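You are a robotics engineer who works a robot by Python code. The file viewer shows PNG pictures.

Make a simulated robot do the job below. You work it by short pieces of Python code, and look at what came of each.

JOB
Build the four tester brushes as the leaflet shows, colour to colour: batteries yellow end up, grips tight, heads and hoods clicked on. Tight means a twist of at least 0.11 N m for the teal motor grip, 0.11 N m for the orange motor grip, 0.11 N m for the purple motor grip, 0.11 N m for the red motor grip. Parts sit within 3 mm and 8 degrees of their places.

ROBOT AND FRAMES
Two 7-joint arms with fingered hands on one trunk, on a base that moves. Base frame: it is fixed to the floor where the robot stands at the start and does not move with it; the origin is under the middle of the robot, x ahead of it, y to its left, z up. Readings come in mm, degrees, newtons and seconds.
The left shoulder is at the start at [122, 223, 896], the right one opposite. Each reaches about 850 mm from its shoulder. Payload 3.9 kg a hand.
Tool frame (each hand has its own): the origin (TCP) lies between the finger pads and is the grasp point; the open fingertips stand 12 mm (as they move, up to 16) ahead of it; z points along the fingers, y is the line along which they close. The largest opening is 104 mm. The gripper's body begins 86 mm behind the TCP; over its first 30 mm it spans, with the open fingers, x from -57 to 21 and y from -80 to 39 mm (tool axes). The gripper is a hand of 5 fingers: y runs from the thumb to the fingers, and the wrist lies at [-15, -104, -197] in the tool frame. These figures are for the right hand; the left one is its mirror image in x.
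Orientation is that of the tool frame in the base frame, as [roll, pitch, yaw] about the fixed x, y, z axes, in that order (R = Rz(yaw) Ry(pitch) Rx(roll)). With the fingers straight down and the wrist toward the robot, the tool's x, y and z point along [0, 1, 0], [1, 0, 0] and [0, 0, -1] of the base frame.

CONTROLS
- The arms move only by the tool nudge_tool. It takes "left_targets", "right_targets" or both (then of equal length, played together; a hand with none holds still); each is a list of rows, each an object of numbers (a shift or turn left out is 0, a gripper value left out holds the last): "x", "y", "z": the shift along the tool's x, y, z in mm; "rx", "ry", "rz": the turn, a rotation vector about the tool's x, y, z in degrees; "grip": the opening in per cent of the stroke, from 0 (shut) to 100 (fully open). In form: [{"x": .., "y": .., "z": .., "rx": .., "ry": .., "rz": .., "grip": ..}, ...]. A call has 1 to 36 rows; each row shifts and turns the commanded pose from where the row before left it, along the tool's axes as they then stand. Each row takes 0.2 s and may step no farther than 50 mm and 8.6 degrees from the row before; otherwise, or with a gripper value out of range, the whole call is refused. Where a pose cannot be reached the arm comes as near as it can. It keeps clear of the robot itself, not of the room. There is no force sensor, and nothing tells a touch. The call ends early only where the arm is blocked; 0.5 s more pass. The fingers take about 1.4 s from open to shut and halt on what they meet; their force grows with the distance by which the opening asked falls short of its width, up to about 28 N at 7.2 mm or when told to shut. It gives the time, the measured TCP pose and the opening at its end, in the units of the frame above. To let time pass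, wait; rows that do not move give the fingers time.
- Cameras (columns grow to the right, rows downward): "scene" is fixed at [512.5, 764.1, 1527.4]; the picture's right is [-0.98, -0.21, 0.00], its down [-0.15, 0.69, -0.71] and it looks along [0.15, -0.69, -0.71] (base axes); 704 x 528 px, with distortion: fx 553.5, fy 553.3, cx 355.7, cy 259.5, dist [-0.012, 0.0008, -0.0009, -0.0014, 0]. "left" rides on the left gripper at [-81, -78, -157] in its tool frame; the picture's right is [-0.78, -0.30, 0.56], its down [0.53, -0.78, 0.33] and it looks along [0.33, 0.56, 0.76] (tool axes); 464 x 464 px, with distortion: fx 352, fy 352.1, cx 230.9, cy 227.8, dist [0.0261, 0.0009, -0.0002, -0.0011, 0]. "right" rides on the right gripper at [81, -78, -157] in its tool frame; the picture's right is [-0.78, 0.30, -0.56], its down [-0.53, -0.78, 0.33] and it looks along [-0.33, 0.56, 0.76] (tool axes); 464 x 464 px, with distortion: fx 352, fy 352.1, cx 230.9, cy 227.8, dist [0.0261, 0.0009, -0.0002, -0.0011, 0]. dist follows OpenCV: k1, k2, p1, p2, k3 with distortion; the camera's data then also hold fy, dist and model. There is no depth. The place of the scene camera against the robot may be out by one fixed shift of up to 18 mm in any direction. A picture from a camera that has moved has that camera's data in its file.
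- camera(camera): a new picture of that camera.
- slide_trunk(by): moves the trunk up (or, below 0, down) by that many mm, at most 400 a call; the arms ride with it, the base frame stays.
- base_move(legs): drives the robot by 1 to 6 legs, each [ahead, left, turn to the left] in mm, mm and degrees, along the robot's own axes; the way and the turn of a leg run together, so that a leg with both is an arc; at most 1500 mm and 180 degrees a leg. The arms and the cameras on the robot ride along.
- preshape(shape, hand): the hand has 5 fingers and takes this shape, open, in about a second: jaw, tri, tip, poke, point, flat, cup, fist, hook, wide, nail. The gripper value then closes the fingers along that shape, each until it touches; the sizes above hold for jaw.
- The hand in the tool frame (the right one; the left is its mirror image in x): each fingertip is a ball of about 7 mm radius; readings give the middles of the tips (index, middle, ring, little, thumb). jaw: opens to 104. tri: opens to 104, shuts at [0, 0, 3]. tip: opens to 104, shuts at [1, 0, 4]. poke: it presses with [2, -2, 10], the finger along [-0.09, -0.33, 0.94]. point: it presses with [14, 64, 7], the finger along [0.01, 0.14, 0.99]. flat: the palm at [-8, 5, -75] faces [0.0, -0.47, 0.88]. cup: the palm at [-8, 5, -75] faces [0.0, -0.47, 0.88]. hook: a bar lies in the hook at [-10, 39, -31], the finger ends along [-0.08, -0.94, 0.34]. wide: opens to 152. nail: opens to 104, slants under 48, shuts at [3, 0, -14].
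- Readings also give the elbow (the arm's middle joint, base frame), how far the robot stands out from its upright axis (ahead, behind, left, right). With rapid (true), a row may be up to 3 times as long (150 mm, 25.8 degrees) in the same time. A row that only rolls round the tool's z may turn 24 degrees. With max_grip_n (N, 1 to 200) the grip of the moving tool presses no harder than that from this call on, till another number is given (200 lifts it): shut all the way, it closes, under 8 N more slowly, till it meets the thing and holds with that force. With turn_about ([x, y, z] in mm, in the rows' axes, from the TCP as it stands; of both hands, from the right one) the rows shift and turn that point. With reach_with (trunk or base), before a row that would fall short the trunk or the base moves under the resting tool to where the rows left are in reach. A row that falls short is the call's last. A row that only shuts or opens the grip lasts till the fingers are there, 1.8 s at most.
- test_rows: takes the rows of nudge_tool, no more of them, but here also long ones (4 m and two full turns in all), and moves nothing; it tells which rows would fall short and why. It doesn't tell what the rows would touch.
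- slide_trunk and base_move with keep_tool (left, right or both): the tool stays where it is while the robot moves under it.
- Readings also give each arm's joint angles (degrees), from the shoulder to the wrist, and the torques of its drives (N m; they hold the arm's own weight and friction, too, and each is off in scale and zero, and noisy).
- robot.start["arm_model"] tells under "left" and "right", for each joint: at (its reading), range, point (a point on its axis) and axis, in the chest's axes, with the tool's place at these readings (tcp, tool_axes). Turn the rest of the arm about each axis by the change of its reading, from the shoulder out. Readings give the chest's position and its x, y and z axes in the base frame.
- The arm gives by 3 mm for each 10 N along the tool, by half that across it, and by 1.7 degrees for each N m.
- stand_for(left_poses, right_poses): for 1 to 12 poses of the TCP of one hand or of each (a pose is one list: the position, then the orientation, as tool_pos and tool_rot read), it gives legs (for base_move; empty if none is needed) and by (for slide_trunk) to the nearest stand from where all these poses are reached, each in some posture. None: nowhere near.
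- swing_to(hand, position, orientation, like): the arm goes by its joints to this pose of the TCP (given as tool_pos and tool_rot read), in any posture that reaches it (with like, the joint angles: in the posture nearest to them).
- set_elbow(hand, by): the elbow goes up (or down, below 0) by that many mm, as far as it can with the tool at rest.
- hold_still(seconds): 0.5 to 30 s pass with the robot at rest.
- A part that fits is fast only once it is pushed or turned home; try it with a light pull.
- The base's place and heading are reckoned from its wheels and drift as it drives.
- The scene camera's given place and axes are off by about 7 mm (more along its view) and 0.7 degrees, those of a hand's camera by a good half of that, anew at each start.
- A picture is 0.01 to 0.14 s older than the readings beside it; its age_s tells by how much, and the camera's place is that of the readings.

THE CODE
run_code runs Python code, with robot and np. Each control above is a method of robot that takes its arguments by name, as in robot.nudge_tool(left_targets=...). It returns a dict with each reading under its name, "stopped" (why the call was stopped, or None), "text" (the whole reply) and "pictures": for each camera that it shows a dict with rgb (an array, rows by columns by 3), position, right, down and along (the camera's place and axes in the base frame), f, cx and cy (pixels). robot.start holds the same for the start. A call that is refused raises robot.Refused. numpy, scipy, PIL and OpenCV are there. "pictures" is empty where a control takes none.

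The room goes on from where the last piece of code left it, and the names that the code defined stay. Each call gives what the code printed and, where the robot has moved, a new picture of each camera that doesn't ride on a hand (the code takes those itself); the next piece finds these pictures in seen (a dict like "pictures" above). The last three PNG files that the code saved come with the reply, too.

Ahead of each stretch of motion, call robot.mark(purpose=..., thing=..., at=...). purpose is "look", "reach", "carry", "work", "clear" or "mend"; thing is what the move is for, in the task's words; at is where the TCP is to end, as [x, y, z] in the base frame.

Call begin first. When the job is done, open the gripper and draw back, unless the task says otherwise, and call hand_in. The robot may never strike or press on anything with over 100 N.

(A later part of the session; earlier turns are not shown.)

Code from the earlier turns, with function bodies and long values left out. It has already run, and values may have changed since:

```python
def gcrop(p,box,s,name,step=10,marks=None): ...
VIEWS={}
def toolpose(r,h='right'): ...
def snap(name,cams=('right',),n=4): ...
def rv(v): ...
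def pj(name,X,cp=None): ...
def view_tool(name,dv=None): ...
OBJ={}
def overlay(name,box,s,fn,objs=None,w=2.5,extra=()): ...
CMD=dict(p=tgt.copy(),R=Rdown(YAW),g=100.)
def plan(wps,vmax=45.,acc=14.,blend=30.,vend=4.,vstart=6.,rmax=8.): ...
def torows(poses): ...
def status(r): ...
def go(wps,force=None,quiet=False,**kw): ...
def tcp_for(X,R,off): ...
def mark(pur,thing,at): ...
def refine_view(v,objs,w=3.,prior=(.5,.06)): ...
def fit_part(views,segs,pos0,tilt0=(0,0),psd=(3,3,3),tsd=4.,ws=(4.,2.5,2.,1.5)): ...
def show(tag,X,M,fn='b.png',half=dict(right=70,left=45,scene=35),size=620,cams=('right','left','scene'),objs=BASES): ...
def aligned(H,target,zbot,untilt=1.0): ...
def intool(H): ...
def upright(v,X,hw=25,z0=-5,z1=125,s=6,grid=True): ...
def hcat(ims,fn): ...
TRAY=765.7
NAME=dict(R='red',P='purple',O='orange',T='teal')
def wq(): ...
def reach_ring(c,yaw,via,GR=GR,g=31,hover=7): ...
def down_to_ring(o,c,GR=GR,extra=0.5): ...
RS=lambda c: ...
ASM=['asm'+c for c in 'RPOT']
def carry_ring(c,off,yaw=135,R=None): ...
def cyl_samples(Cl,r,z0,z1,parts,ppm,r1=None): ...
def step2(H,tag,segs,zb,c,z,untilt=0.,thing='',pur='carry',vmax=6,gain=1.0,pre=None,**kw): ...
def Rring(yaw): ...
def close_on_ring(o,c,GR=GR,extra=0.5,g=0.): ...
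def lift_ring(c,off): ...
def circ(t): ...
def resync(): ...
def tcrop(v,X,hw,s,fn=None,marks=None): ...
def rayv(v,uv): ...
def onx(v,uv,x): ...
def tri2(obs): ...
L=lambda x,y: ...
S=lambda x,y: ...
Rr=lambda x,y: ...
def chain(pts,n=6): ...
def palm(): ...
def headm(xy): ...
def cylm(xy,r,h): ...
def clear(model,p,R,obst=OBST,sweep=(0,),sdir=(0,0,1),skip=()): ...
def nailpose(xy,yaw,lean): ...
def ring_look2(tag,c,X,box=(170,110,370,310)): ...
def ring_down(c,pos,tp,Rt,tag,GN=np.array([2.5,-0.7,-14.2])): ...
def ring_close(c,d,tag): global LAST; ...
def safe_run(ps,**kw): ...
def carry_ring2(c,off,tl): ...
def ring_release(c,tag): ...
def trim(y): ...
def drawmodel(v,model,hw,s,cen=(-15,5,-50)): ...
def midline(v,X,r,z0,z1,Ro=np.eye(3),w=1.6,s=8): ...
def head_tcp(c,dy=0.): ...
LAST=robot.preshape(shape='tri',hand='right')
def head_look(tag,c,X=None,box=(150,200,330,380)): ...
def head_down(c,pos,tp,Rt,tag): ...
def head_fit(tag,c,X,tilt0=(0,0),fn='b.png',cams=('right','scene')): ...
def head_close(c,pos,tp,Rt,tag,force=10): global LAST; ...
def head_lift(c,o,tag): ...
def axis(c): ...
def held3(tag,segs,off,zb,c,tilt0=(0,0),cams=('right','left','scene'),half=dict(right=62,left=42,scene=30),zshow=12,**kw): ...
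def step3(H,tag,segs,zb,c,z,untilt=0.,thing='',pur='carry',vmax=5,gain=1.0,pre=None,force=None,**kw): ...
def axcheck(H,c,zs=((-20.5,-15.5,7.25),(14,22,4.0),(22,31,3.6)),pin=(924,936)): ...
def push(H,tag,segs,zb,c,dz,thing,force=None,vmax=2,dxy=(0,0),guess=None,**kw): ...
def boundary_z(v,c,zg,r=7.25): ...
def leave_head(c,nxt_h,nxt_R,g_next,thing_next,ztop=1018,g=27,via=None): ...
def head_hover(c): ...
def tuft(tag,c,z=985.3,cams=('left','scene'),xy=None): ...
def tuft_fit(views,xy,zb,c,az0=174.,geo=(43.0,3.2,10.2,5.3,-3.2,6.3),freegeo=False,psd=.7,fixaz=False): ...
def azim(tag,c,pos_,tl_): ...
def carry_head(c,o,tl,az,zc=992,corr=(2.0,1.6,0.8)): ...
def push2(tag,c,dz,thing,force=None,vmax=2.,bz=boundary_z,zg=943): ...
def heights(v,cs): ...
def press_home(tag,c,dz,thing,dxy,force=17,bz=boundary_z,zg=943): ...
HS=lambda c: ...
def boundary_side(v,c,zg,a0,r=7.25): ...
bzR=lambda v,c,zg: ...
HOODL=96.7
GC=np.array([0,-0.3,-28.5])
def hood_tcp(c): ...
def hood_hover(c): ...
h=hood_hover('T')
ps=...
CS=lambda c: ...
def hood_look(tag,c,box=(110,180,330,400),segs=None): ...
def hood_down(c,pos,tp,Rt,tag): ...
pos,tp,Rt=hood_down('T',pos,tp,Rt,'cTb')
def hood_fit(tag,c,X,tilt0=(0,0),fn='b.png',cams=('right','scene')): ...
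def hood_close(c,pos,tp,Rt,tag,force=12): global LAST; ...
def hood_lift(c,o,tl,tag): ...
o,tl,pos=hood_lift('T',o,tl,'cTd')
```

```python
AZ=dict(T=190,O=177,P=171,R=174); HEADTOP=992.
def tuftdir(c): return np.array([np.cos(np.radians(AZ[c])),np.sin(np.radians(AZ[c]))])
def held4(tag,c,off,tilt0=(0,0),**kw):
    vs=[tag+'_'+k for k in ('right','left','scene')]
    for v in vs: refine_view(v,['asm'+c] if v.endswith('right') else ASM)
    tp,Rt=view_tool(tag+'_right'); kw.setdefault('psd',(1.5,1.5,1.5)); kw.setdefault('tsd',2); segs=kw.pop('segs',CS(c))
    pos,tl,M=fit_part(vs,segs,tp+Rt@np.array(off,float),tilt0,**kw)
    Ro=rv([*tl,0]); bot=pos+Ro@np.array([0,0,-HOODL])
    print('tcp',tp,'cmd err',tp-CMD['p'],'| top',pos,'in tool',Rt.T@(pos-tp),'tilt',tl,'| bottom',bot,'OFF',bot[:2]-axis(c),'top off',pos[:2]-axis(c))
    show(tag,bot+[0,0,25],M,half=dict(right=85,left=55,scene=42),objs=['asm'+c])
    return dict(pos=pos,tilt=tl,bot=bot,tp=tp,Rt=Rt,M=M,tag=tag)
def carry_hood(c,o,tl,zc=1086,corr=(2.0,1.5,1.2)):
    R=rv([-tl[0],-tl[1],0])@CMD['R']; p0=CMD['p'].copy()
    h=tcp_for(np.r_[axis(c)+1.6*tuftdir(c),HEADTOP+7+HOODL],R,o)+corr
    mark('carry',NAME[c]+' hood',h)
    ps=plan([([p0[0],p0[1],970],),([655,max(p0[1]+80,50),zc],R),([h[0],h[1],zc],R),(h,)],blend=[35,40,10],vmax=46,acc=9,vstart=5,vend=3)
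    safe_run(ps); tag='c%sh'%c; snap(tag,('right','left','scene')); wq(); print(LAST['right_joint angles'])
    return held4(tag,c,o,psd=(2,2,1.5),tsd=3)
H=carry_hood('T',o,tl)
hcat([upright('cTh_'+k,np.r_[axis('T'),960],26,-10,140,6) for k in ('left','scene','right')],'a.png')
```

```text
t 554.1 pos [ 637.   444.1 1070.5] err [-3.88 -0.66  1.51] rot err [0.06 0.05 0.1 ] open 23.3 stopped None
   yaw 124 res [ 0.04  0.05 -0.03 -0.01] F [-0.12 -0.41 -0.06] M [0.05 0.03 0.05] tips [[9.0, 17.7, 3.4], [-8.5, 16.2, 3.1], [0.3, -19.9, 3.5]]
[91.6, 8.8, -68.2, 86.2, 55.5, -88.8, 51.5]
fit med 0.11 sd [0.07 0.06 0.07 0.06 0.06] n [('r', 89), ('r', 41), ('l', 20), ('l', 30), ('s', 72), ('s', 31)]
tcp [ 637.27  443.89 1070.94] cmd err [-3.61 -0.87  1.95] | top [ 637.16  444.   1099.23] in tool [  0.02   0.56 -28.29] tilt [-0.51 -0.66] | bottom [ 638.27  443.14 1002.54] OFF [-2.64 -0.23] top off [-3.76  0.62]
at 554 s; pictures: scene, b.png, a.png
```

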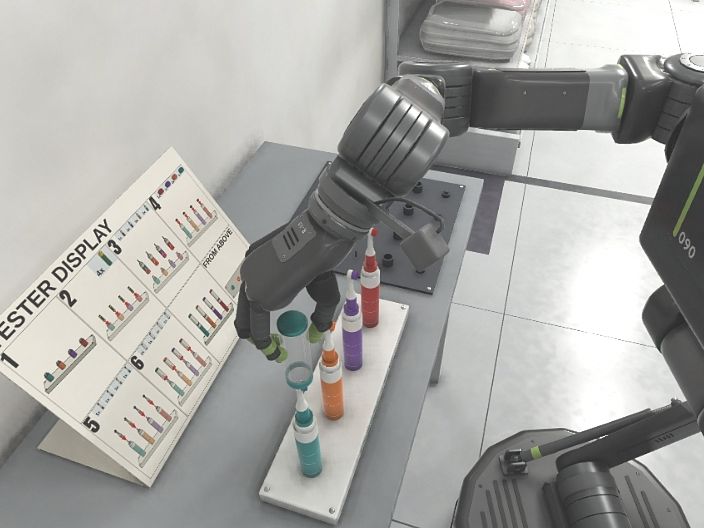

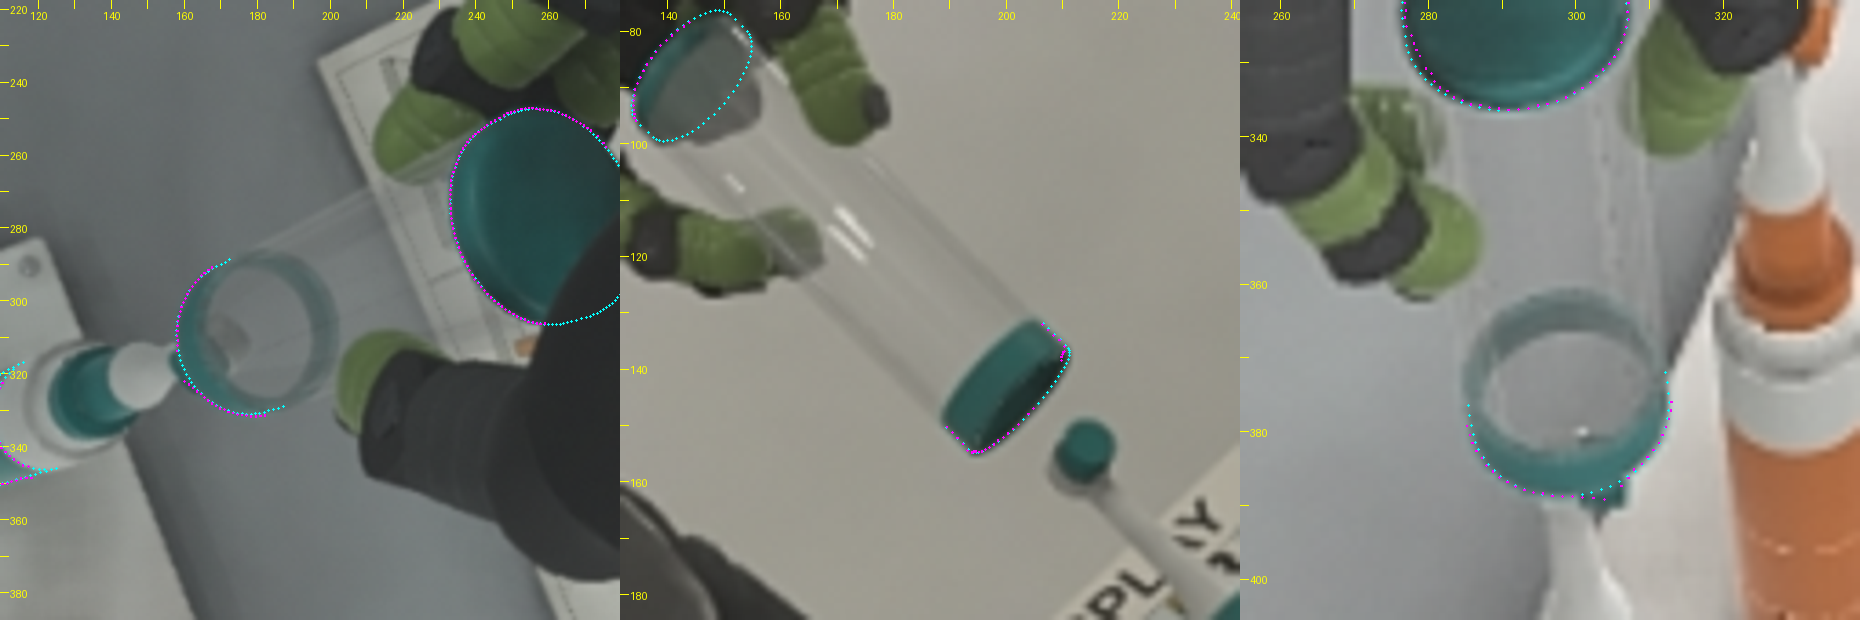

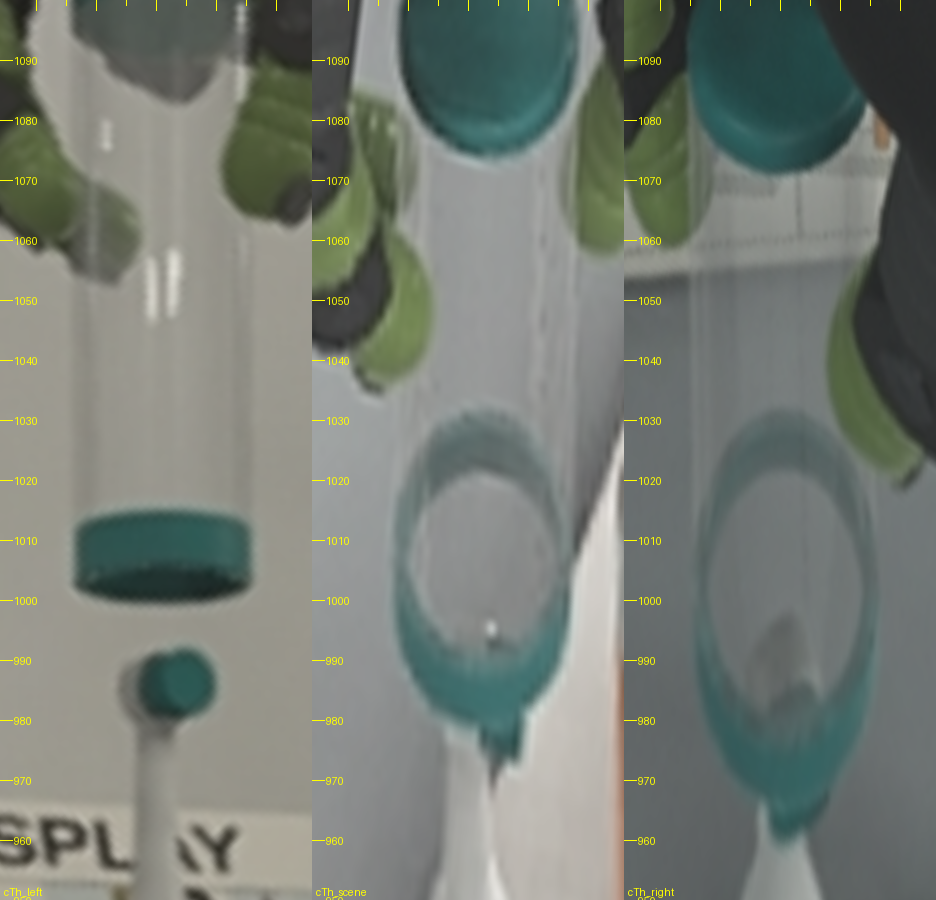

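```python
def hood_step(H,tag,c,z,off=(0,0),gain=1.,untilt=0.,vmax=4,acc=2.5,pur='carry',force=None,**kw):
    tg=H['bot'][:2]+gain*(axis(c)+np.array(off)-H['bot'][:2])
    p,R=aligned(H,tg,z,untilt); mark(pur,NAME[c]+' hood',p)
    go([(p,R)],vmax=vmax,acc=acc,vstart=2.5,vend=1.5,rmax=2.5,force=force)
    snap(tag,('right','left','scene')); wq()
    return held4(tag,c,intool(H),H['tilt']*(1-untilt),**kw)
H=hood_step(H,'cTi','T',928,off=(-1.6,0.2),untilt=0.8,vmax=11,acc=3)
```

```text
t 556.5 pos [639.  443.3 995.1] err [-3.55 -1.41  0.64] rot err [-0.16  0.13  0.1 ] open 22.7 stopped None
   yaw 124 res [ 0.12 -0.01  0.01  0.03] F [-0.29 -0.62 -0.4 ] M [ 0.16 -0.08  0.01] tips [[8.5, 16.0, 3.7], [-8.5, 16.2, 3.1], [-0.4, -20.7, 3.2]]
fit med 0.24 sd [0.08 0.06 0.08 0.07 0.08] n [('r', 70), ('r', 41), ('l', 21), ('l', 40), ('s', 67), ('s', 29)]
tcp [639.17 443.13 995.15] cmd err [-3.38 -1.58  0.69] | top [ 638.85  441.58 1023.46] in tool [ -0.99  -0.75 -28.33] tilt [ 1.97 -0.44] | bottom [639.6  444.91 926.82] OFF [-1.32  1.54] top off [-2.06 -1.79]
at 556 s; pictures: scene, b.png
```

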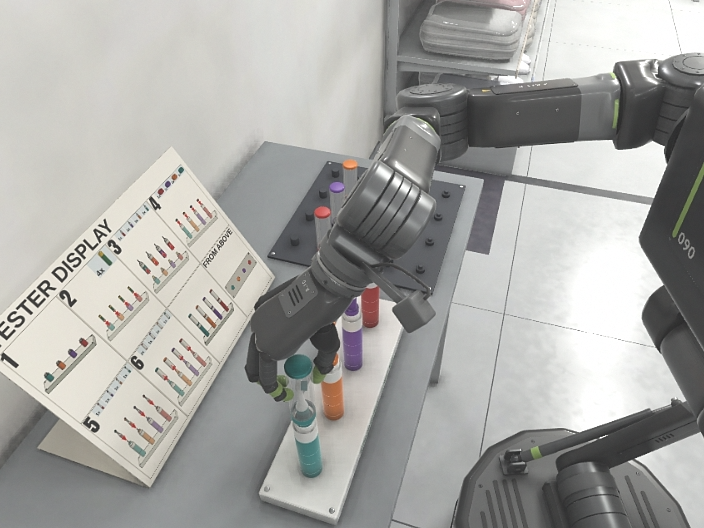

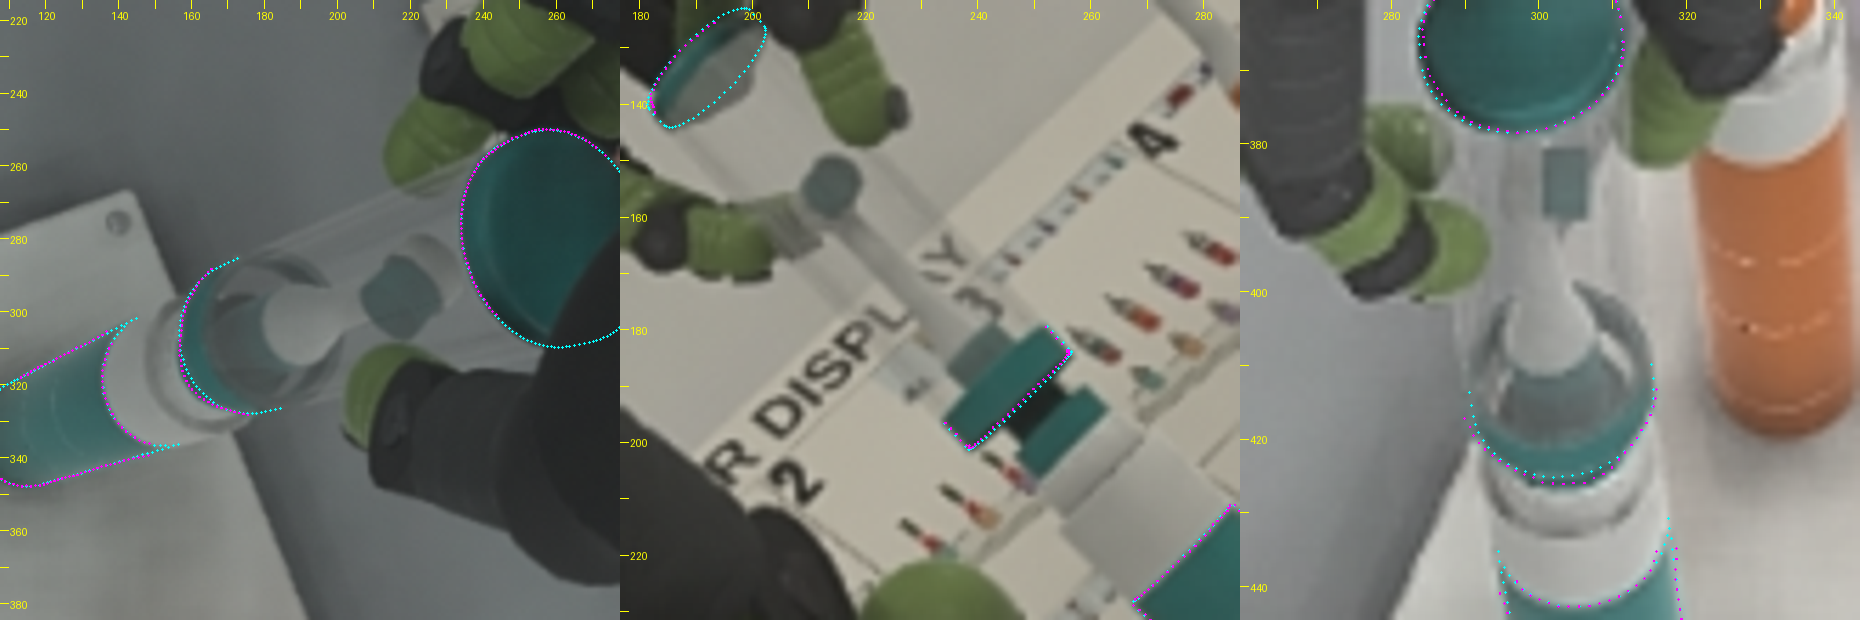

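```python
H=hood_step(H,'cTj','T',923.5,untilt=1.0,gain=0.95,vmax=3)
```

```text
t 557.4 pos [641.7 444.5 992.2] err [-2.63 -1.1   1.04] rot err [ 0.23  0.43 -0.01] open 22.7 stopped None
   yaw 124 res [-0.25 -0.05  0.08 -0.05] F [ 0.84  1.52 -0.56] M [-0.2   0.06  0.01] tips [[8.5, 16.0, 3.7], [-8.5, 16.2, 3.1], [-0.4, -20.7, 3.2]]
fit med 0.2 sd [0.08 0.06 0.08 0.07 0.07] n [('r', 75), ('r', 41), ('l', 22), ('l', 40), ('s', 67), ('s', 28)]
tcp [640.73 444.79 991.55] cmd err [-3.59 -0.81  0.39] | top [ 640.51  444.04 1020.17] in tool [ -0.85  -0.95 -28.6 ] tilt [0.39 0.11] | bottom [640.32 444.7  923.47] OFF [-0.6   1.33] top off [-0.41  0.66]
at 557 s; pictures: scene, b.png
```

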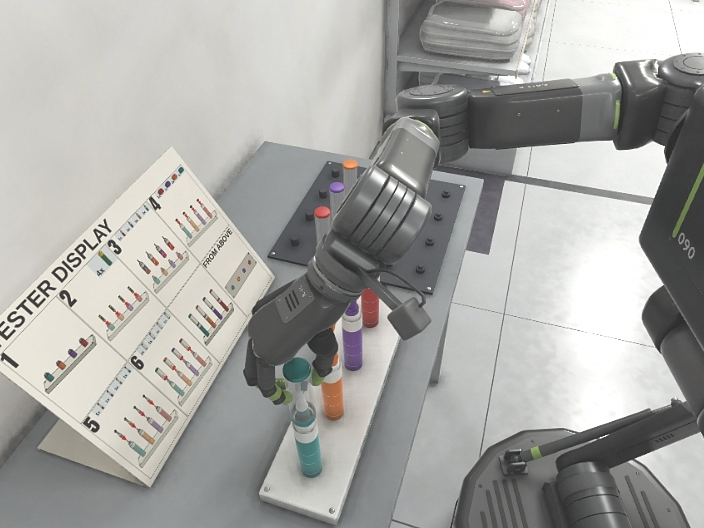

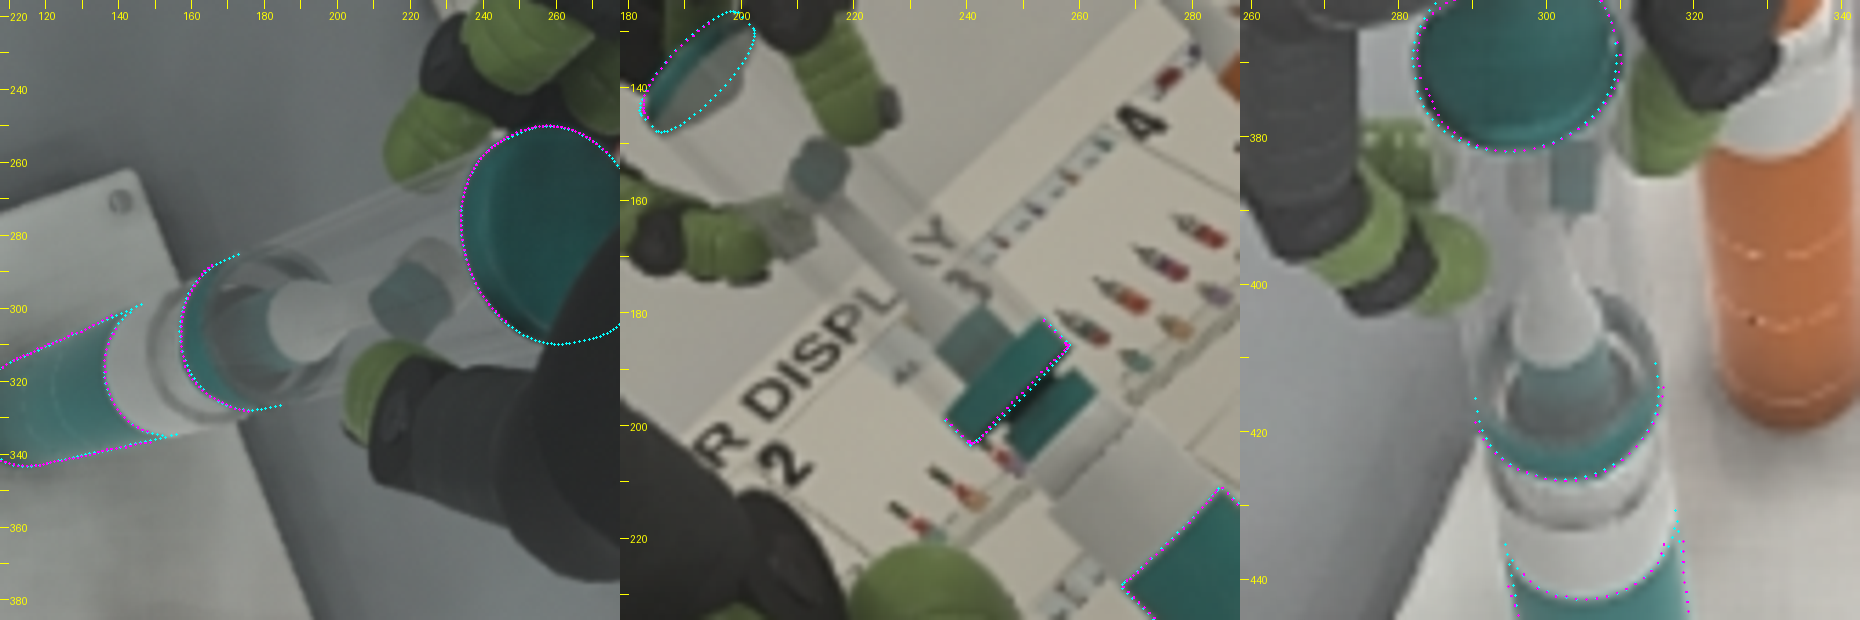

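```python
H=hood_step(H,'cTk','T',921.3,gain=0.85,vmax=2)
if np.linalg.norm(H['bot'][:2]-axis('T'))<0.8:
    H=hood_step(H,'cTl','T',913.5,gain=0.6,vmax=3)
```

```text
t 558.0 pos [640.5 443.5 989.5] err [-4.33 -0.97  0.51] rot err [ 0.23  0.43 -0.01] open 22.7 stopped None
   yaw 124 res [ 0.17 -0.03  0.05  0.02] F [-0.37 -0.26 -0.63] M [ 0.14 -0.14 -0.  ] tips [[8.5, 16.0, 3.7], [-8.5, 16.2, 3.1], [-0.4, -20.7, 3.2]]
fit med 0.1 sd [0.08 0.06 0.08 0.07 0.06] n [('r', 76), ('r', 40), ('l', 22), ('l', 38), ('s', 66), ('s', 26)]
tcp [640.58 443.78 989.14] cmd err [-4.25 -0.69  0.15] | top [ 640.52  442.95 1017.55] in tool [ -0.98  -0.82 -28.39] tilt [ 0.43 -0.12] | bottom [640.73 443.68 920.85] OFF [-0.19  0.3 ] top off [-0.4  -0.42]
t 558.9 pos [641.2 443.5 983. ] err [-3.75 -0.79  1.36] rot err [ 0.23  0.43 -0.01] open 22.7 stopped None
   yaw 124 res [-0.28 -0.04  0.03 -0.  ] F [ 0.67  1.66 -0.52] M [-0.25  0.05 -0.08] tips [[8.5, 16.0, 3.7], [-8.5, 16.2, 3.1], [-0.4, -20.7, 3.2]]
fit med 0.1 sd [0.08 0.06 0.07 0.06 0.06] n [('r', 77), ('r', 42), ('l', 21), ('l', 40), ('s', 66), ('s', 27)]
tcp [640.67 443.65 981.9 ] cmd err [-4.28 -0.64  0.26] | top [ 640.38  442.84 1010.6 ] in tool [ -0.85  -1.   -28.69] tilt [ 0.41 -0.14] | bottom [640.61 443.54 913.9 ] OFF [-0.3   0.17] top off [-0.53 -0.53]
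at 559 s; pictures: scene, b.png
```

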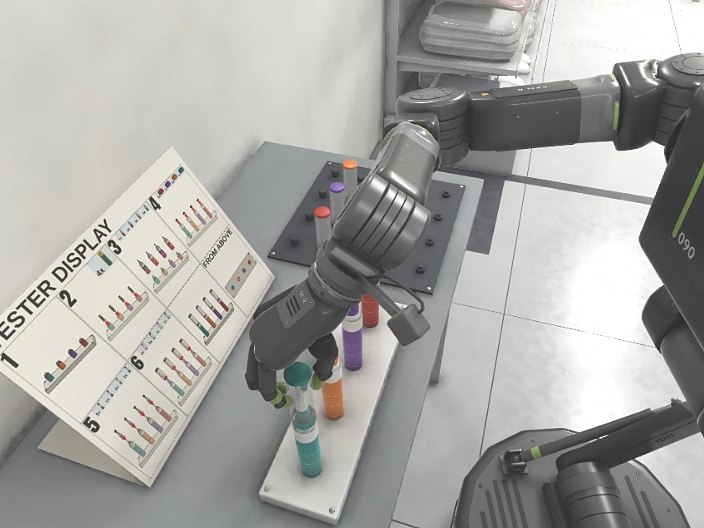

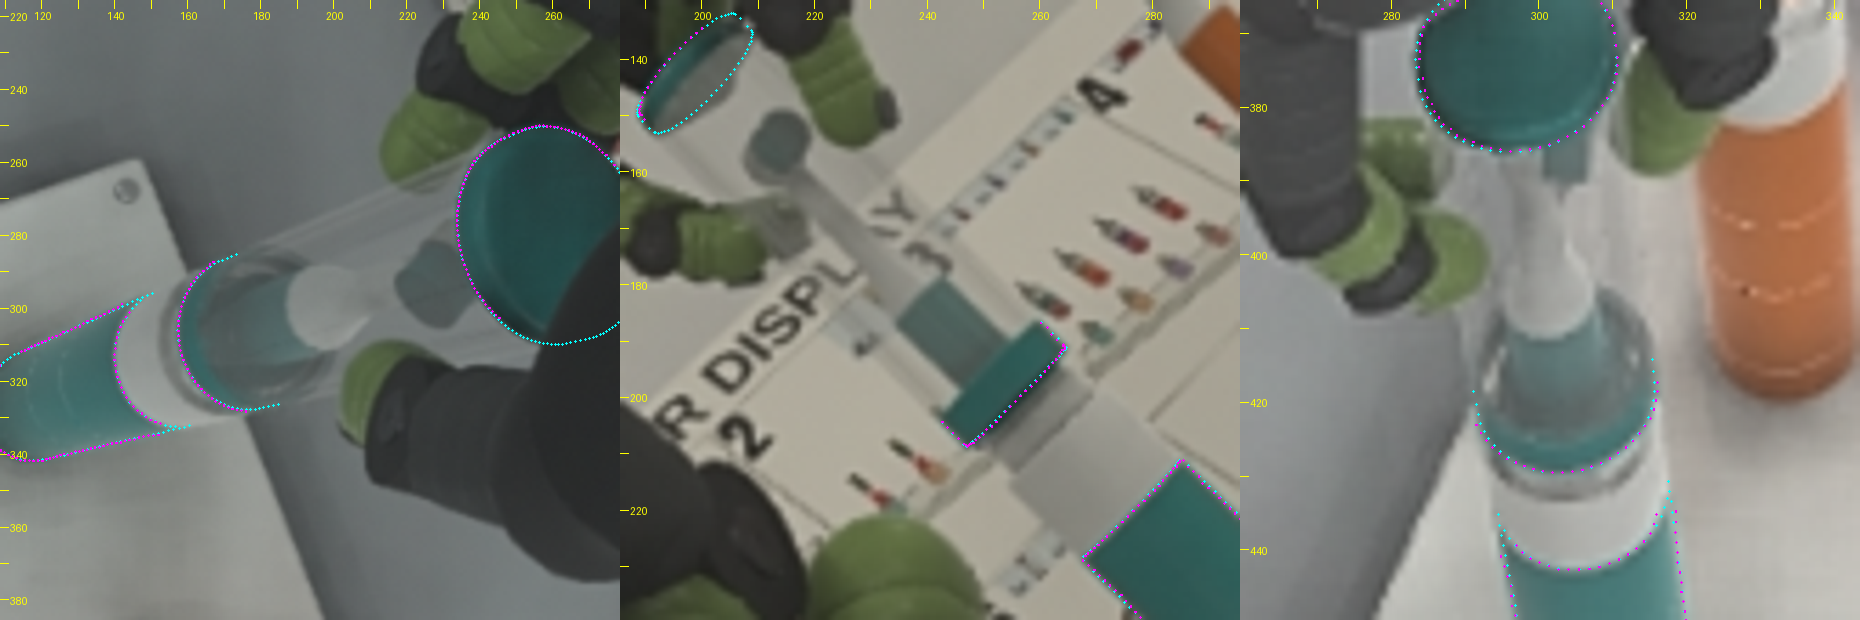

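```python
H=hood_step(H,'cTm','T',907.5,gain=0.5,vmax=2,pur='work',psd=(1.5,1.5,3))
```

```text
t 560.0 pos [642.5 444.4 975.6] err [-2.6   0.2   0.37] rot err [ 0.23  0.43 -0.01] open 22.1 stopped None
   yaw 124 res [-0.06 -0.03  0.08  0.01] F [ 0.23  1.09 -0.62] M [-0.09 -0.04 -0.04] tips [[8.5, 16.0, 3.7], [-8.0, 16.4, 4.5], [-1.8, -19.5, 2.4]]
fit med 0.13 sd [0.08 0.06 0.07 0.07 0.06] n [('r', 73), ('r', 42), ('l', 21), ('l', 40), ('s', 66), ('s', 26)]
tcp [641.32 444.31 975.58] cmd err [-3.78  0.11  0.35] | top [ 641.75  443.4  1004.34] in tool [ -1.34  -0.48 -28.74] tilt [0.29 0.82] | bottom [640.36 443.9  907.65] OFF [-0.55  0.53] top off [0.84 0.03]
at 560 s; pictures: scene, b.png
```

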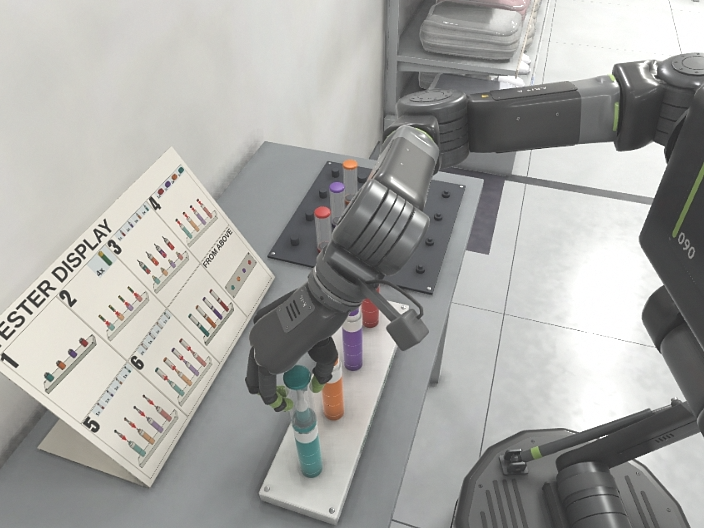

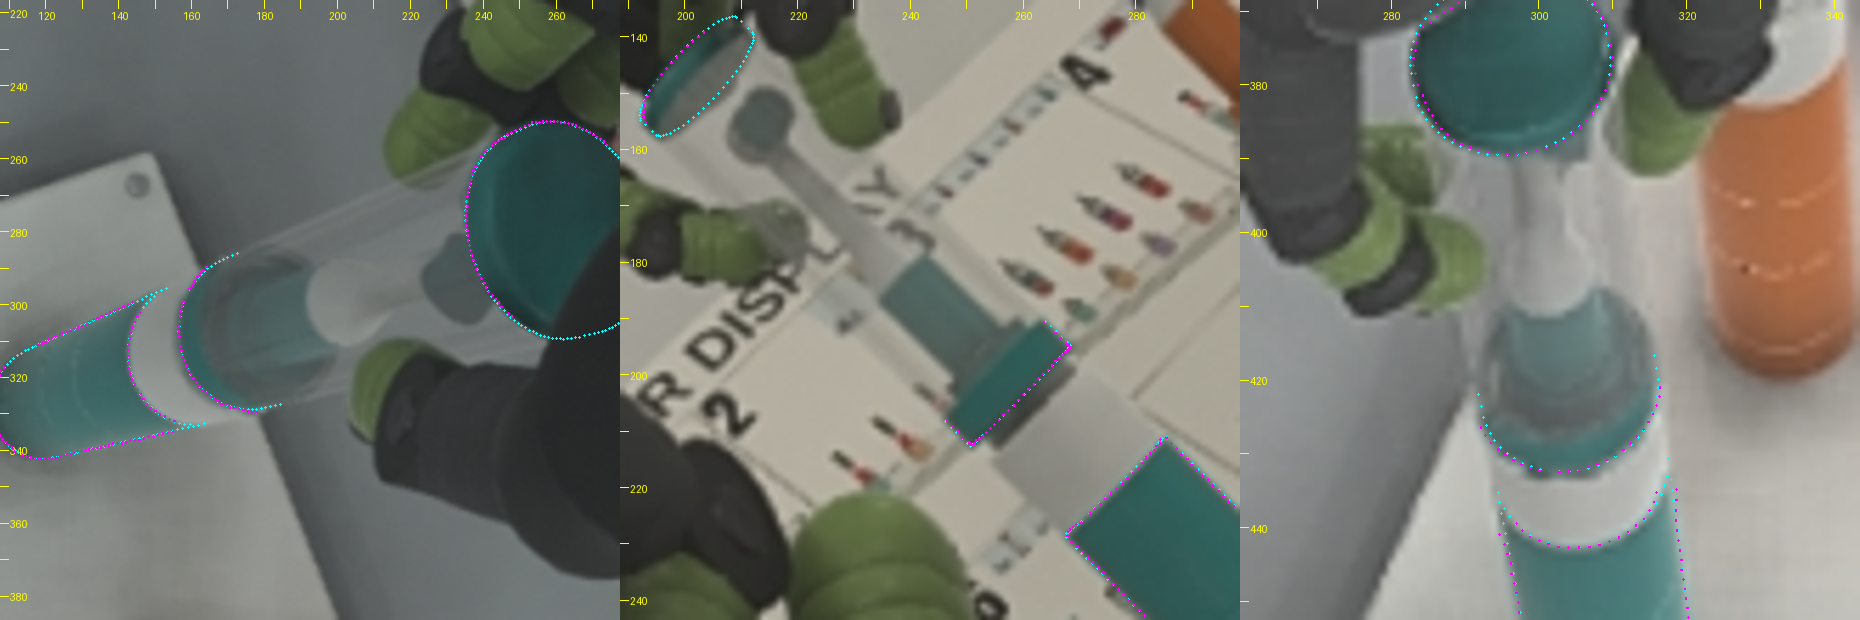

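```python
def hood_push(H,tag,c,dz,force=None,vmax=2.,dxy=(0,0),**kw):
    p=CMD['p']+[dxy[0],dxy[1],-dz]; mark('work',NAME[c]+' hood',p)
    go([(p,)],vmax=vmax,acc=2,vstart=1,vend=1,force=force)
    snap(tag,('right','left','scene')); wq(); kw.setdefault('psd',(1.5,1.5,4))
    return held4(tag,c,intool(H),H['tilt'],**kw)
H=hood_push(H,'cTn','T',8,force=16,dxy=(-0.3,-0.2))
```

```text
t 561.3 pos [639.7 443.6 972.8] err [-5.1  -0.4   5.57] rot err [ 0.45  0.1  -0.1 ] open 22.1 stopped None
   yaw 124 res [-0.37  0.68 -0.53 -0.03] F [-0.98  0.32 -7.43] M [-0.08 -0.08 -0.09] tips [[8.3, 15.6, 4.5], [-8.2, 16.0, 4.0], [-1.1, -19.9, 2.6]]
fit med 0.16 sd [0.08 0.06 0.07 0.06 0.06] n [('r', 77), ('r', 39), ('l', 21), ('l', 37), ('s', 57), ('s', 26)]
tcp [640.42 443.62 971.96] cmd err [-4.38 -0.39  4.73] | top [ 641.2   443.09 1000.61] in tool [ -1.19   0.22 -28.64] tilt [0.17 0.27] | bottom [640.74 443.37 903.91] OFF [-0.18 -0.  ] top off [ 0.28 -0.29]
at 561 s; pictures: scene, b.png
```

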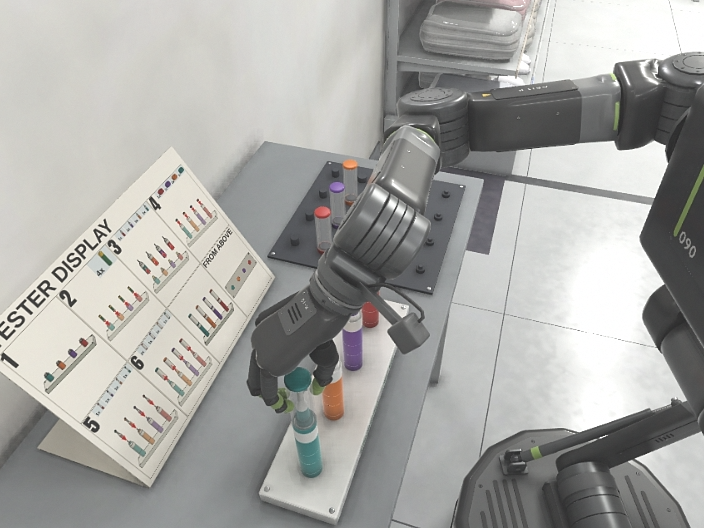

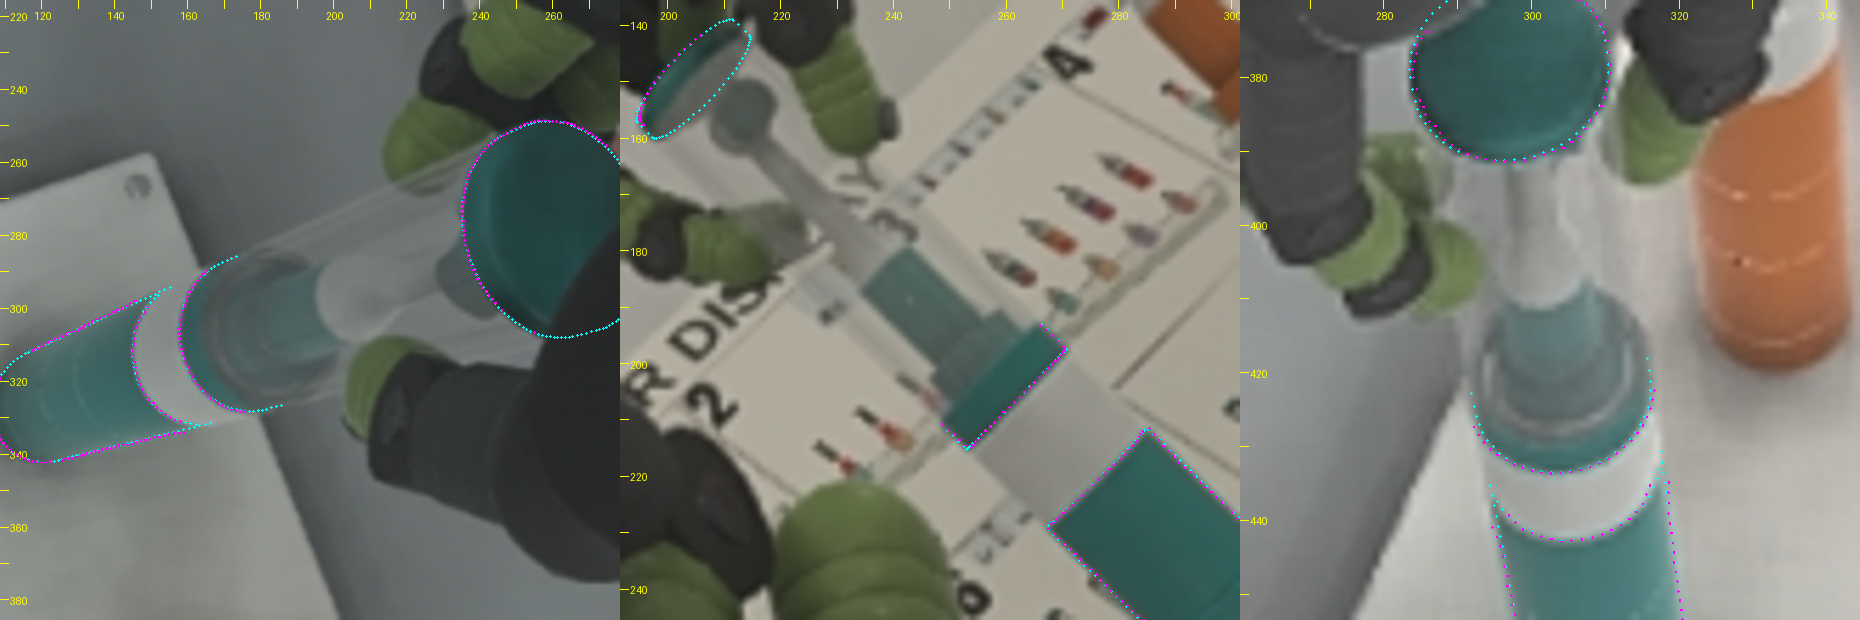

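```python
H=hood_push(H,'cTo','T',4.5,force=18)
X=np.r_[axis('T'),903]
hcat([upright(t+'_left',X,20,-26,22,12) for t in ('cTm','cTn','cTo')],'a.png')
```

```text
t 562.2 pos [640.7 443.5 970.5] err [-4.1  -0.5   7.77] rot err [ 0.57 -0.07 -0.1 ] open 21.5 stopped None
   yaw 124 res [-1.12  1.18 -0.87 -0.07] F [ -0.4    1.65 -14.25] M [-0.21 -0.01 -0.12] tips [[9.2, 15.7, 2.4], [-9.6, 16.3, 2.1], [-1.1, -19.9, 2.6]]
fit med 0.13 sd [0.08 0.06 0.08 0.06 0.06] n [('r', 74), ('r', 42), ('l', 21), ('l', 37), ('s', 57), ('s', 25)]
tcp [640.93 443.87 969.74] cmd err [-3.87 -0.14  7.  ] | top [ 640.79  443.38 1000.63] in tool [ -0.68  -0.43 -30.88] tilt [0.07 0.04] | bottom [640.72 443.49 903.93] OFF [-0.2   0.11] top off [-0.13  0.  ]
at 562 s; pictures: scene, b.png, a.png
```

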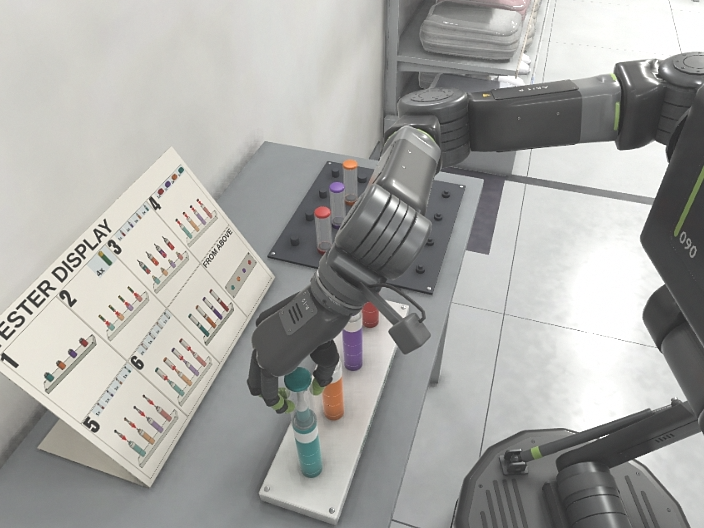

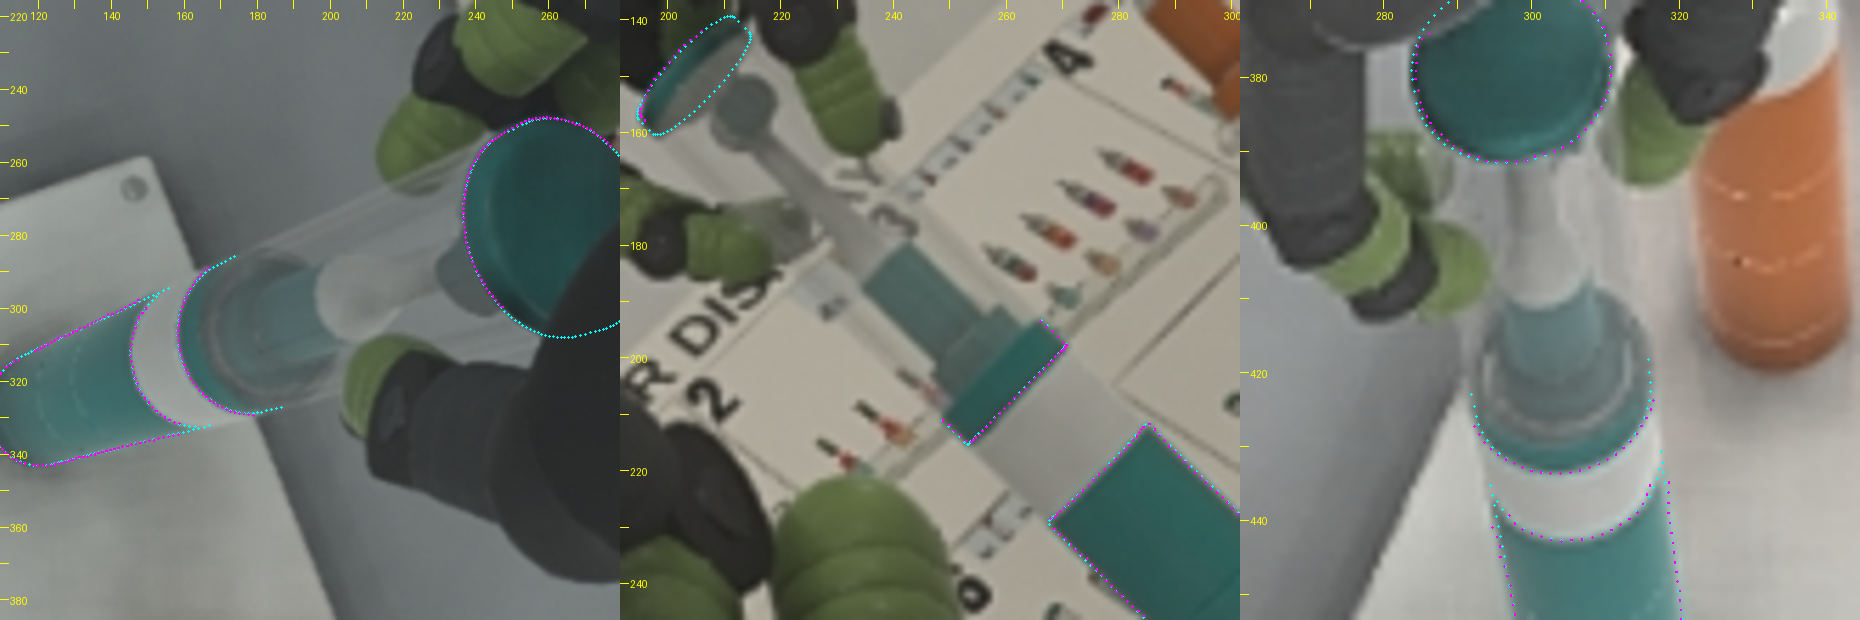

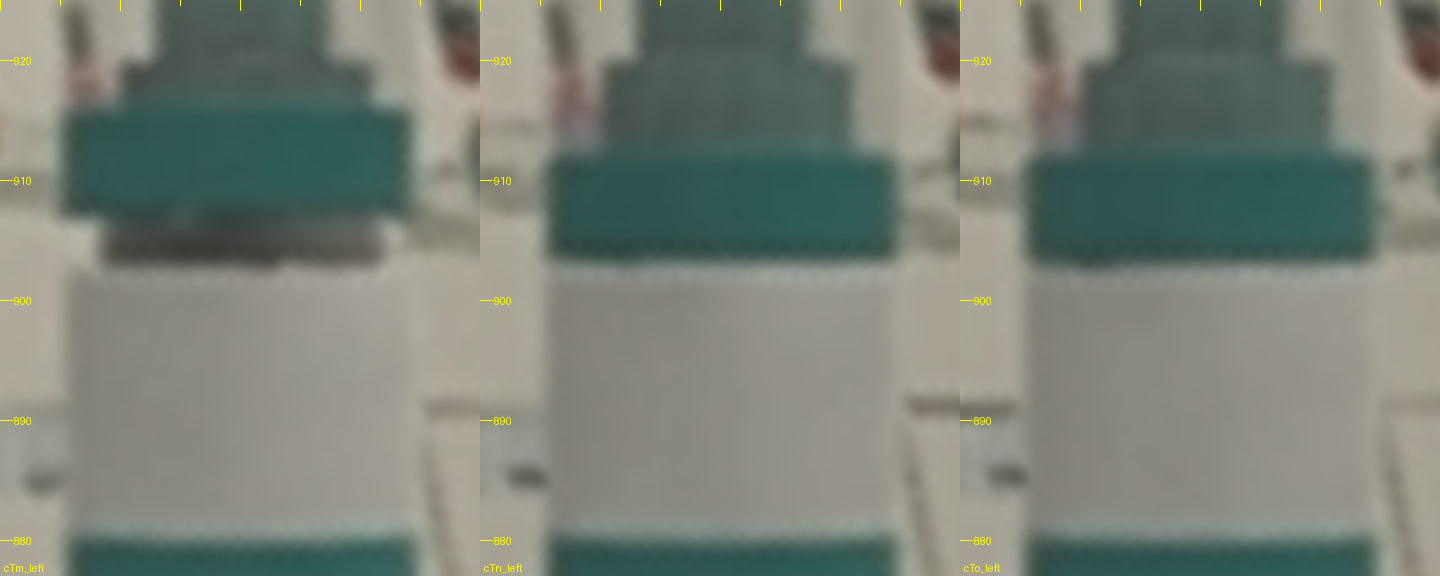

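```python
H=hood_push(H,'cTp','T',-11.3,force=12,vmax=3,psd=(1.5,1.5,5))
hcat([upright(t+'_left',X,20,-26,22,12) for t in ('cTo','cTp')],'a.png')
```

```text
t 563.6 pos [641.9 443.1 973.1] err [-2.9  -0.9  -0.93] rot err [0.29 0.35 0.19] open 21.4 stopped None
   yaw 124 res [-0.66 -0.52 -0.31 -0.06] F [ 1.86 -2.68  1.97] M [0.13 0.06 0.06] tips [[9.6, 17.3, 3.9], [-7.4, 16.6, 3.6], [0.5, -20.0, 3.7]]
fit med 0.1 sd [0.08 0.06 0.07 0.06 0.06] n [('r', 77), ('r', 40), ('l', 22), ('l', 38), ('s', 65), ('s', 26)]
tcp [641.22 443.11 972.7 ] cmd err [-3.58 -0.89 -1.33] | top [ 641.33  443.09 1000.71] in tool [ -0.41  -0.24 -28.01] tilt [0.17 0.33] | bottom [640.76 443.37 904.02] OFF [-0.15 -0.  ] top off [ 0.41 -0.29]
at 564 s; pictures: scene, b.png, a.png
```

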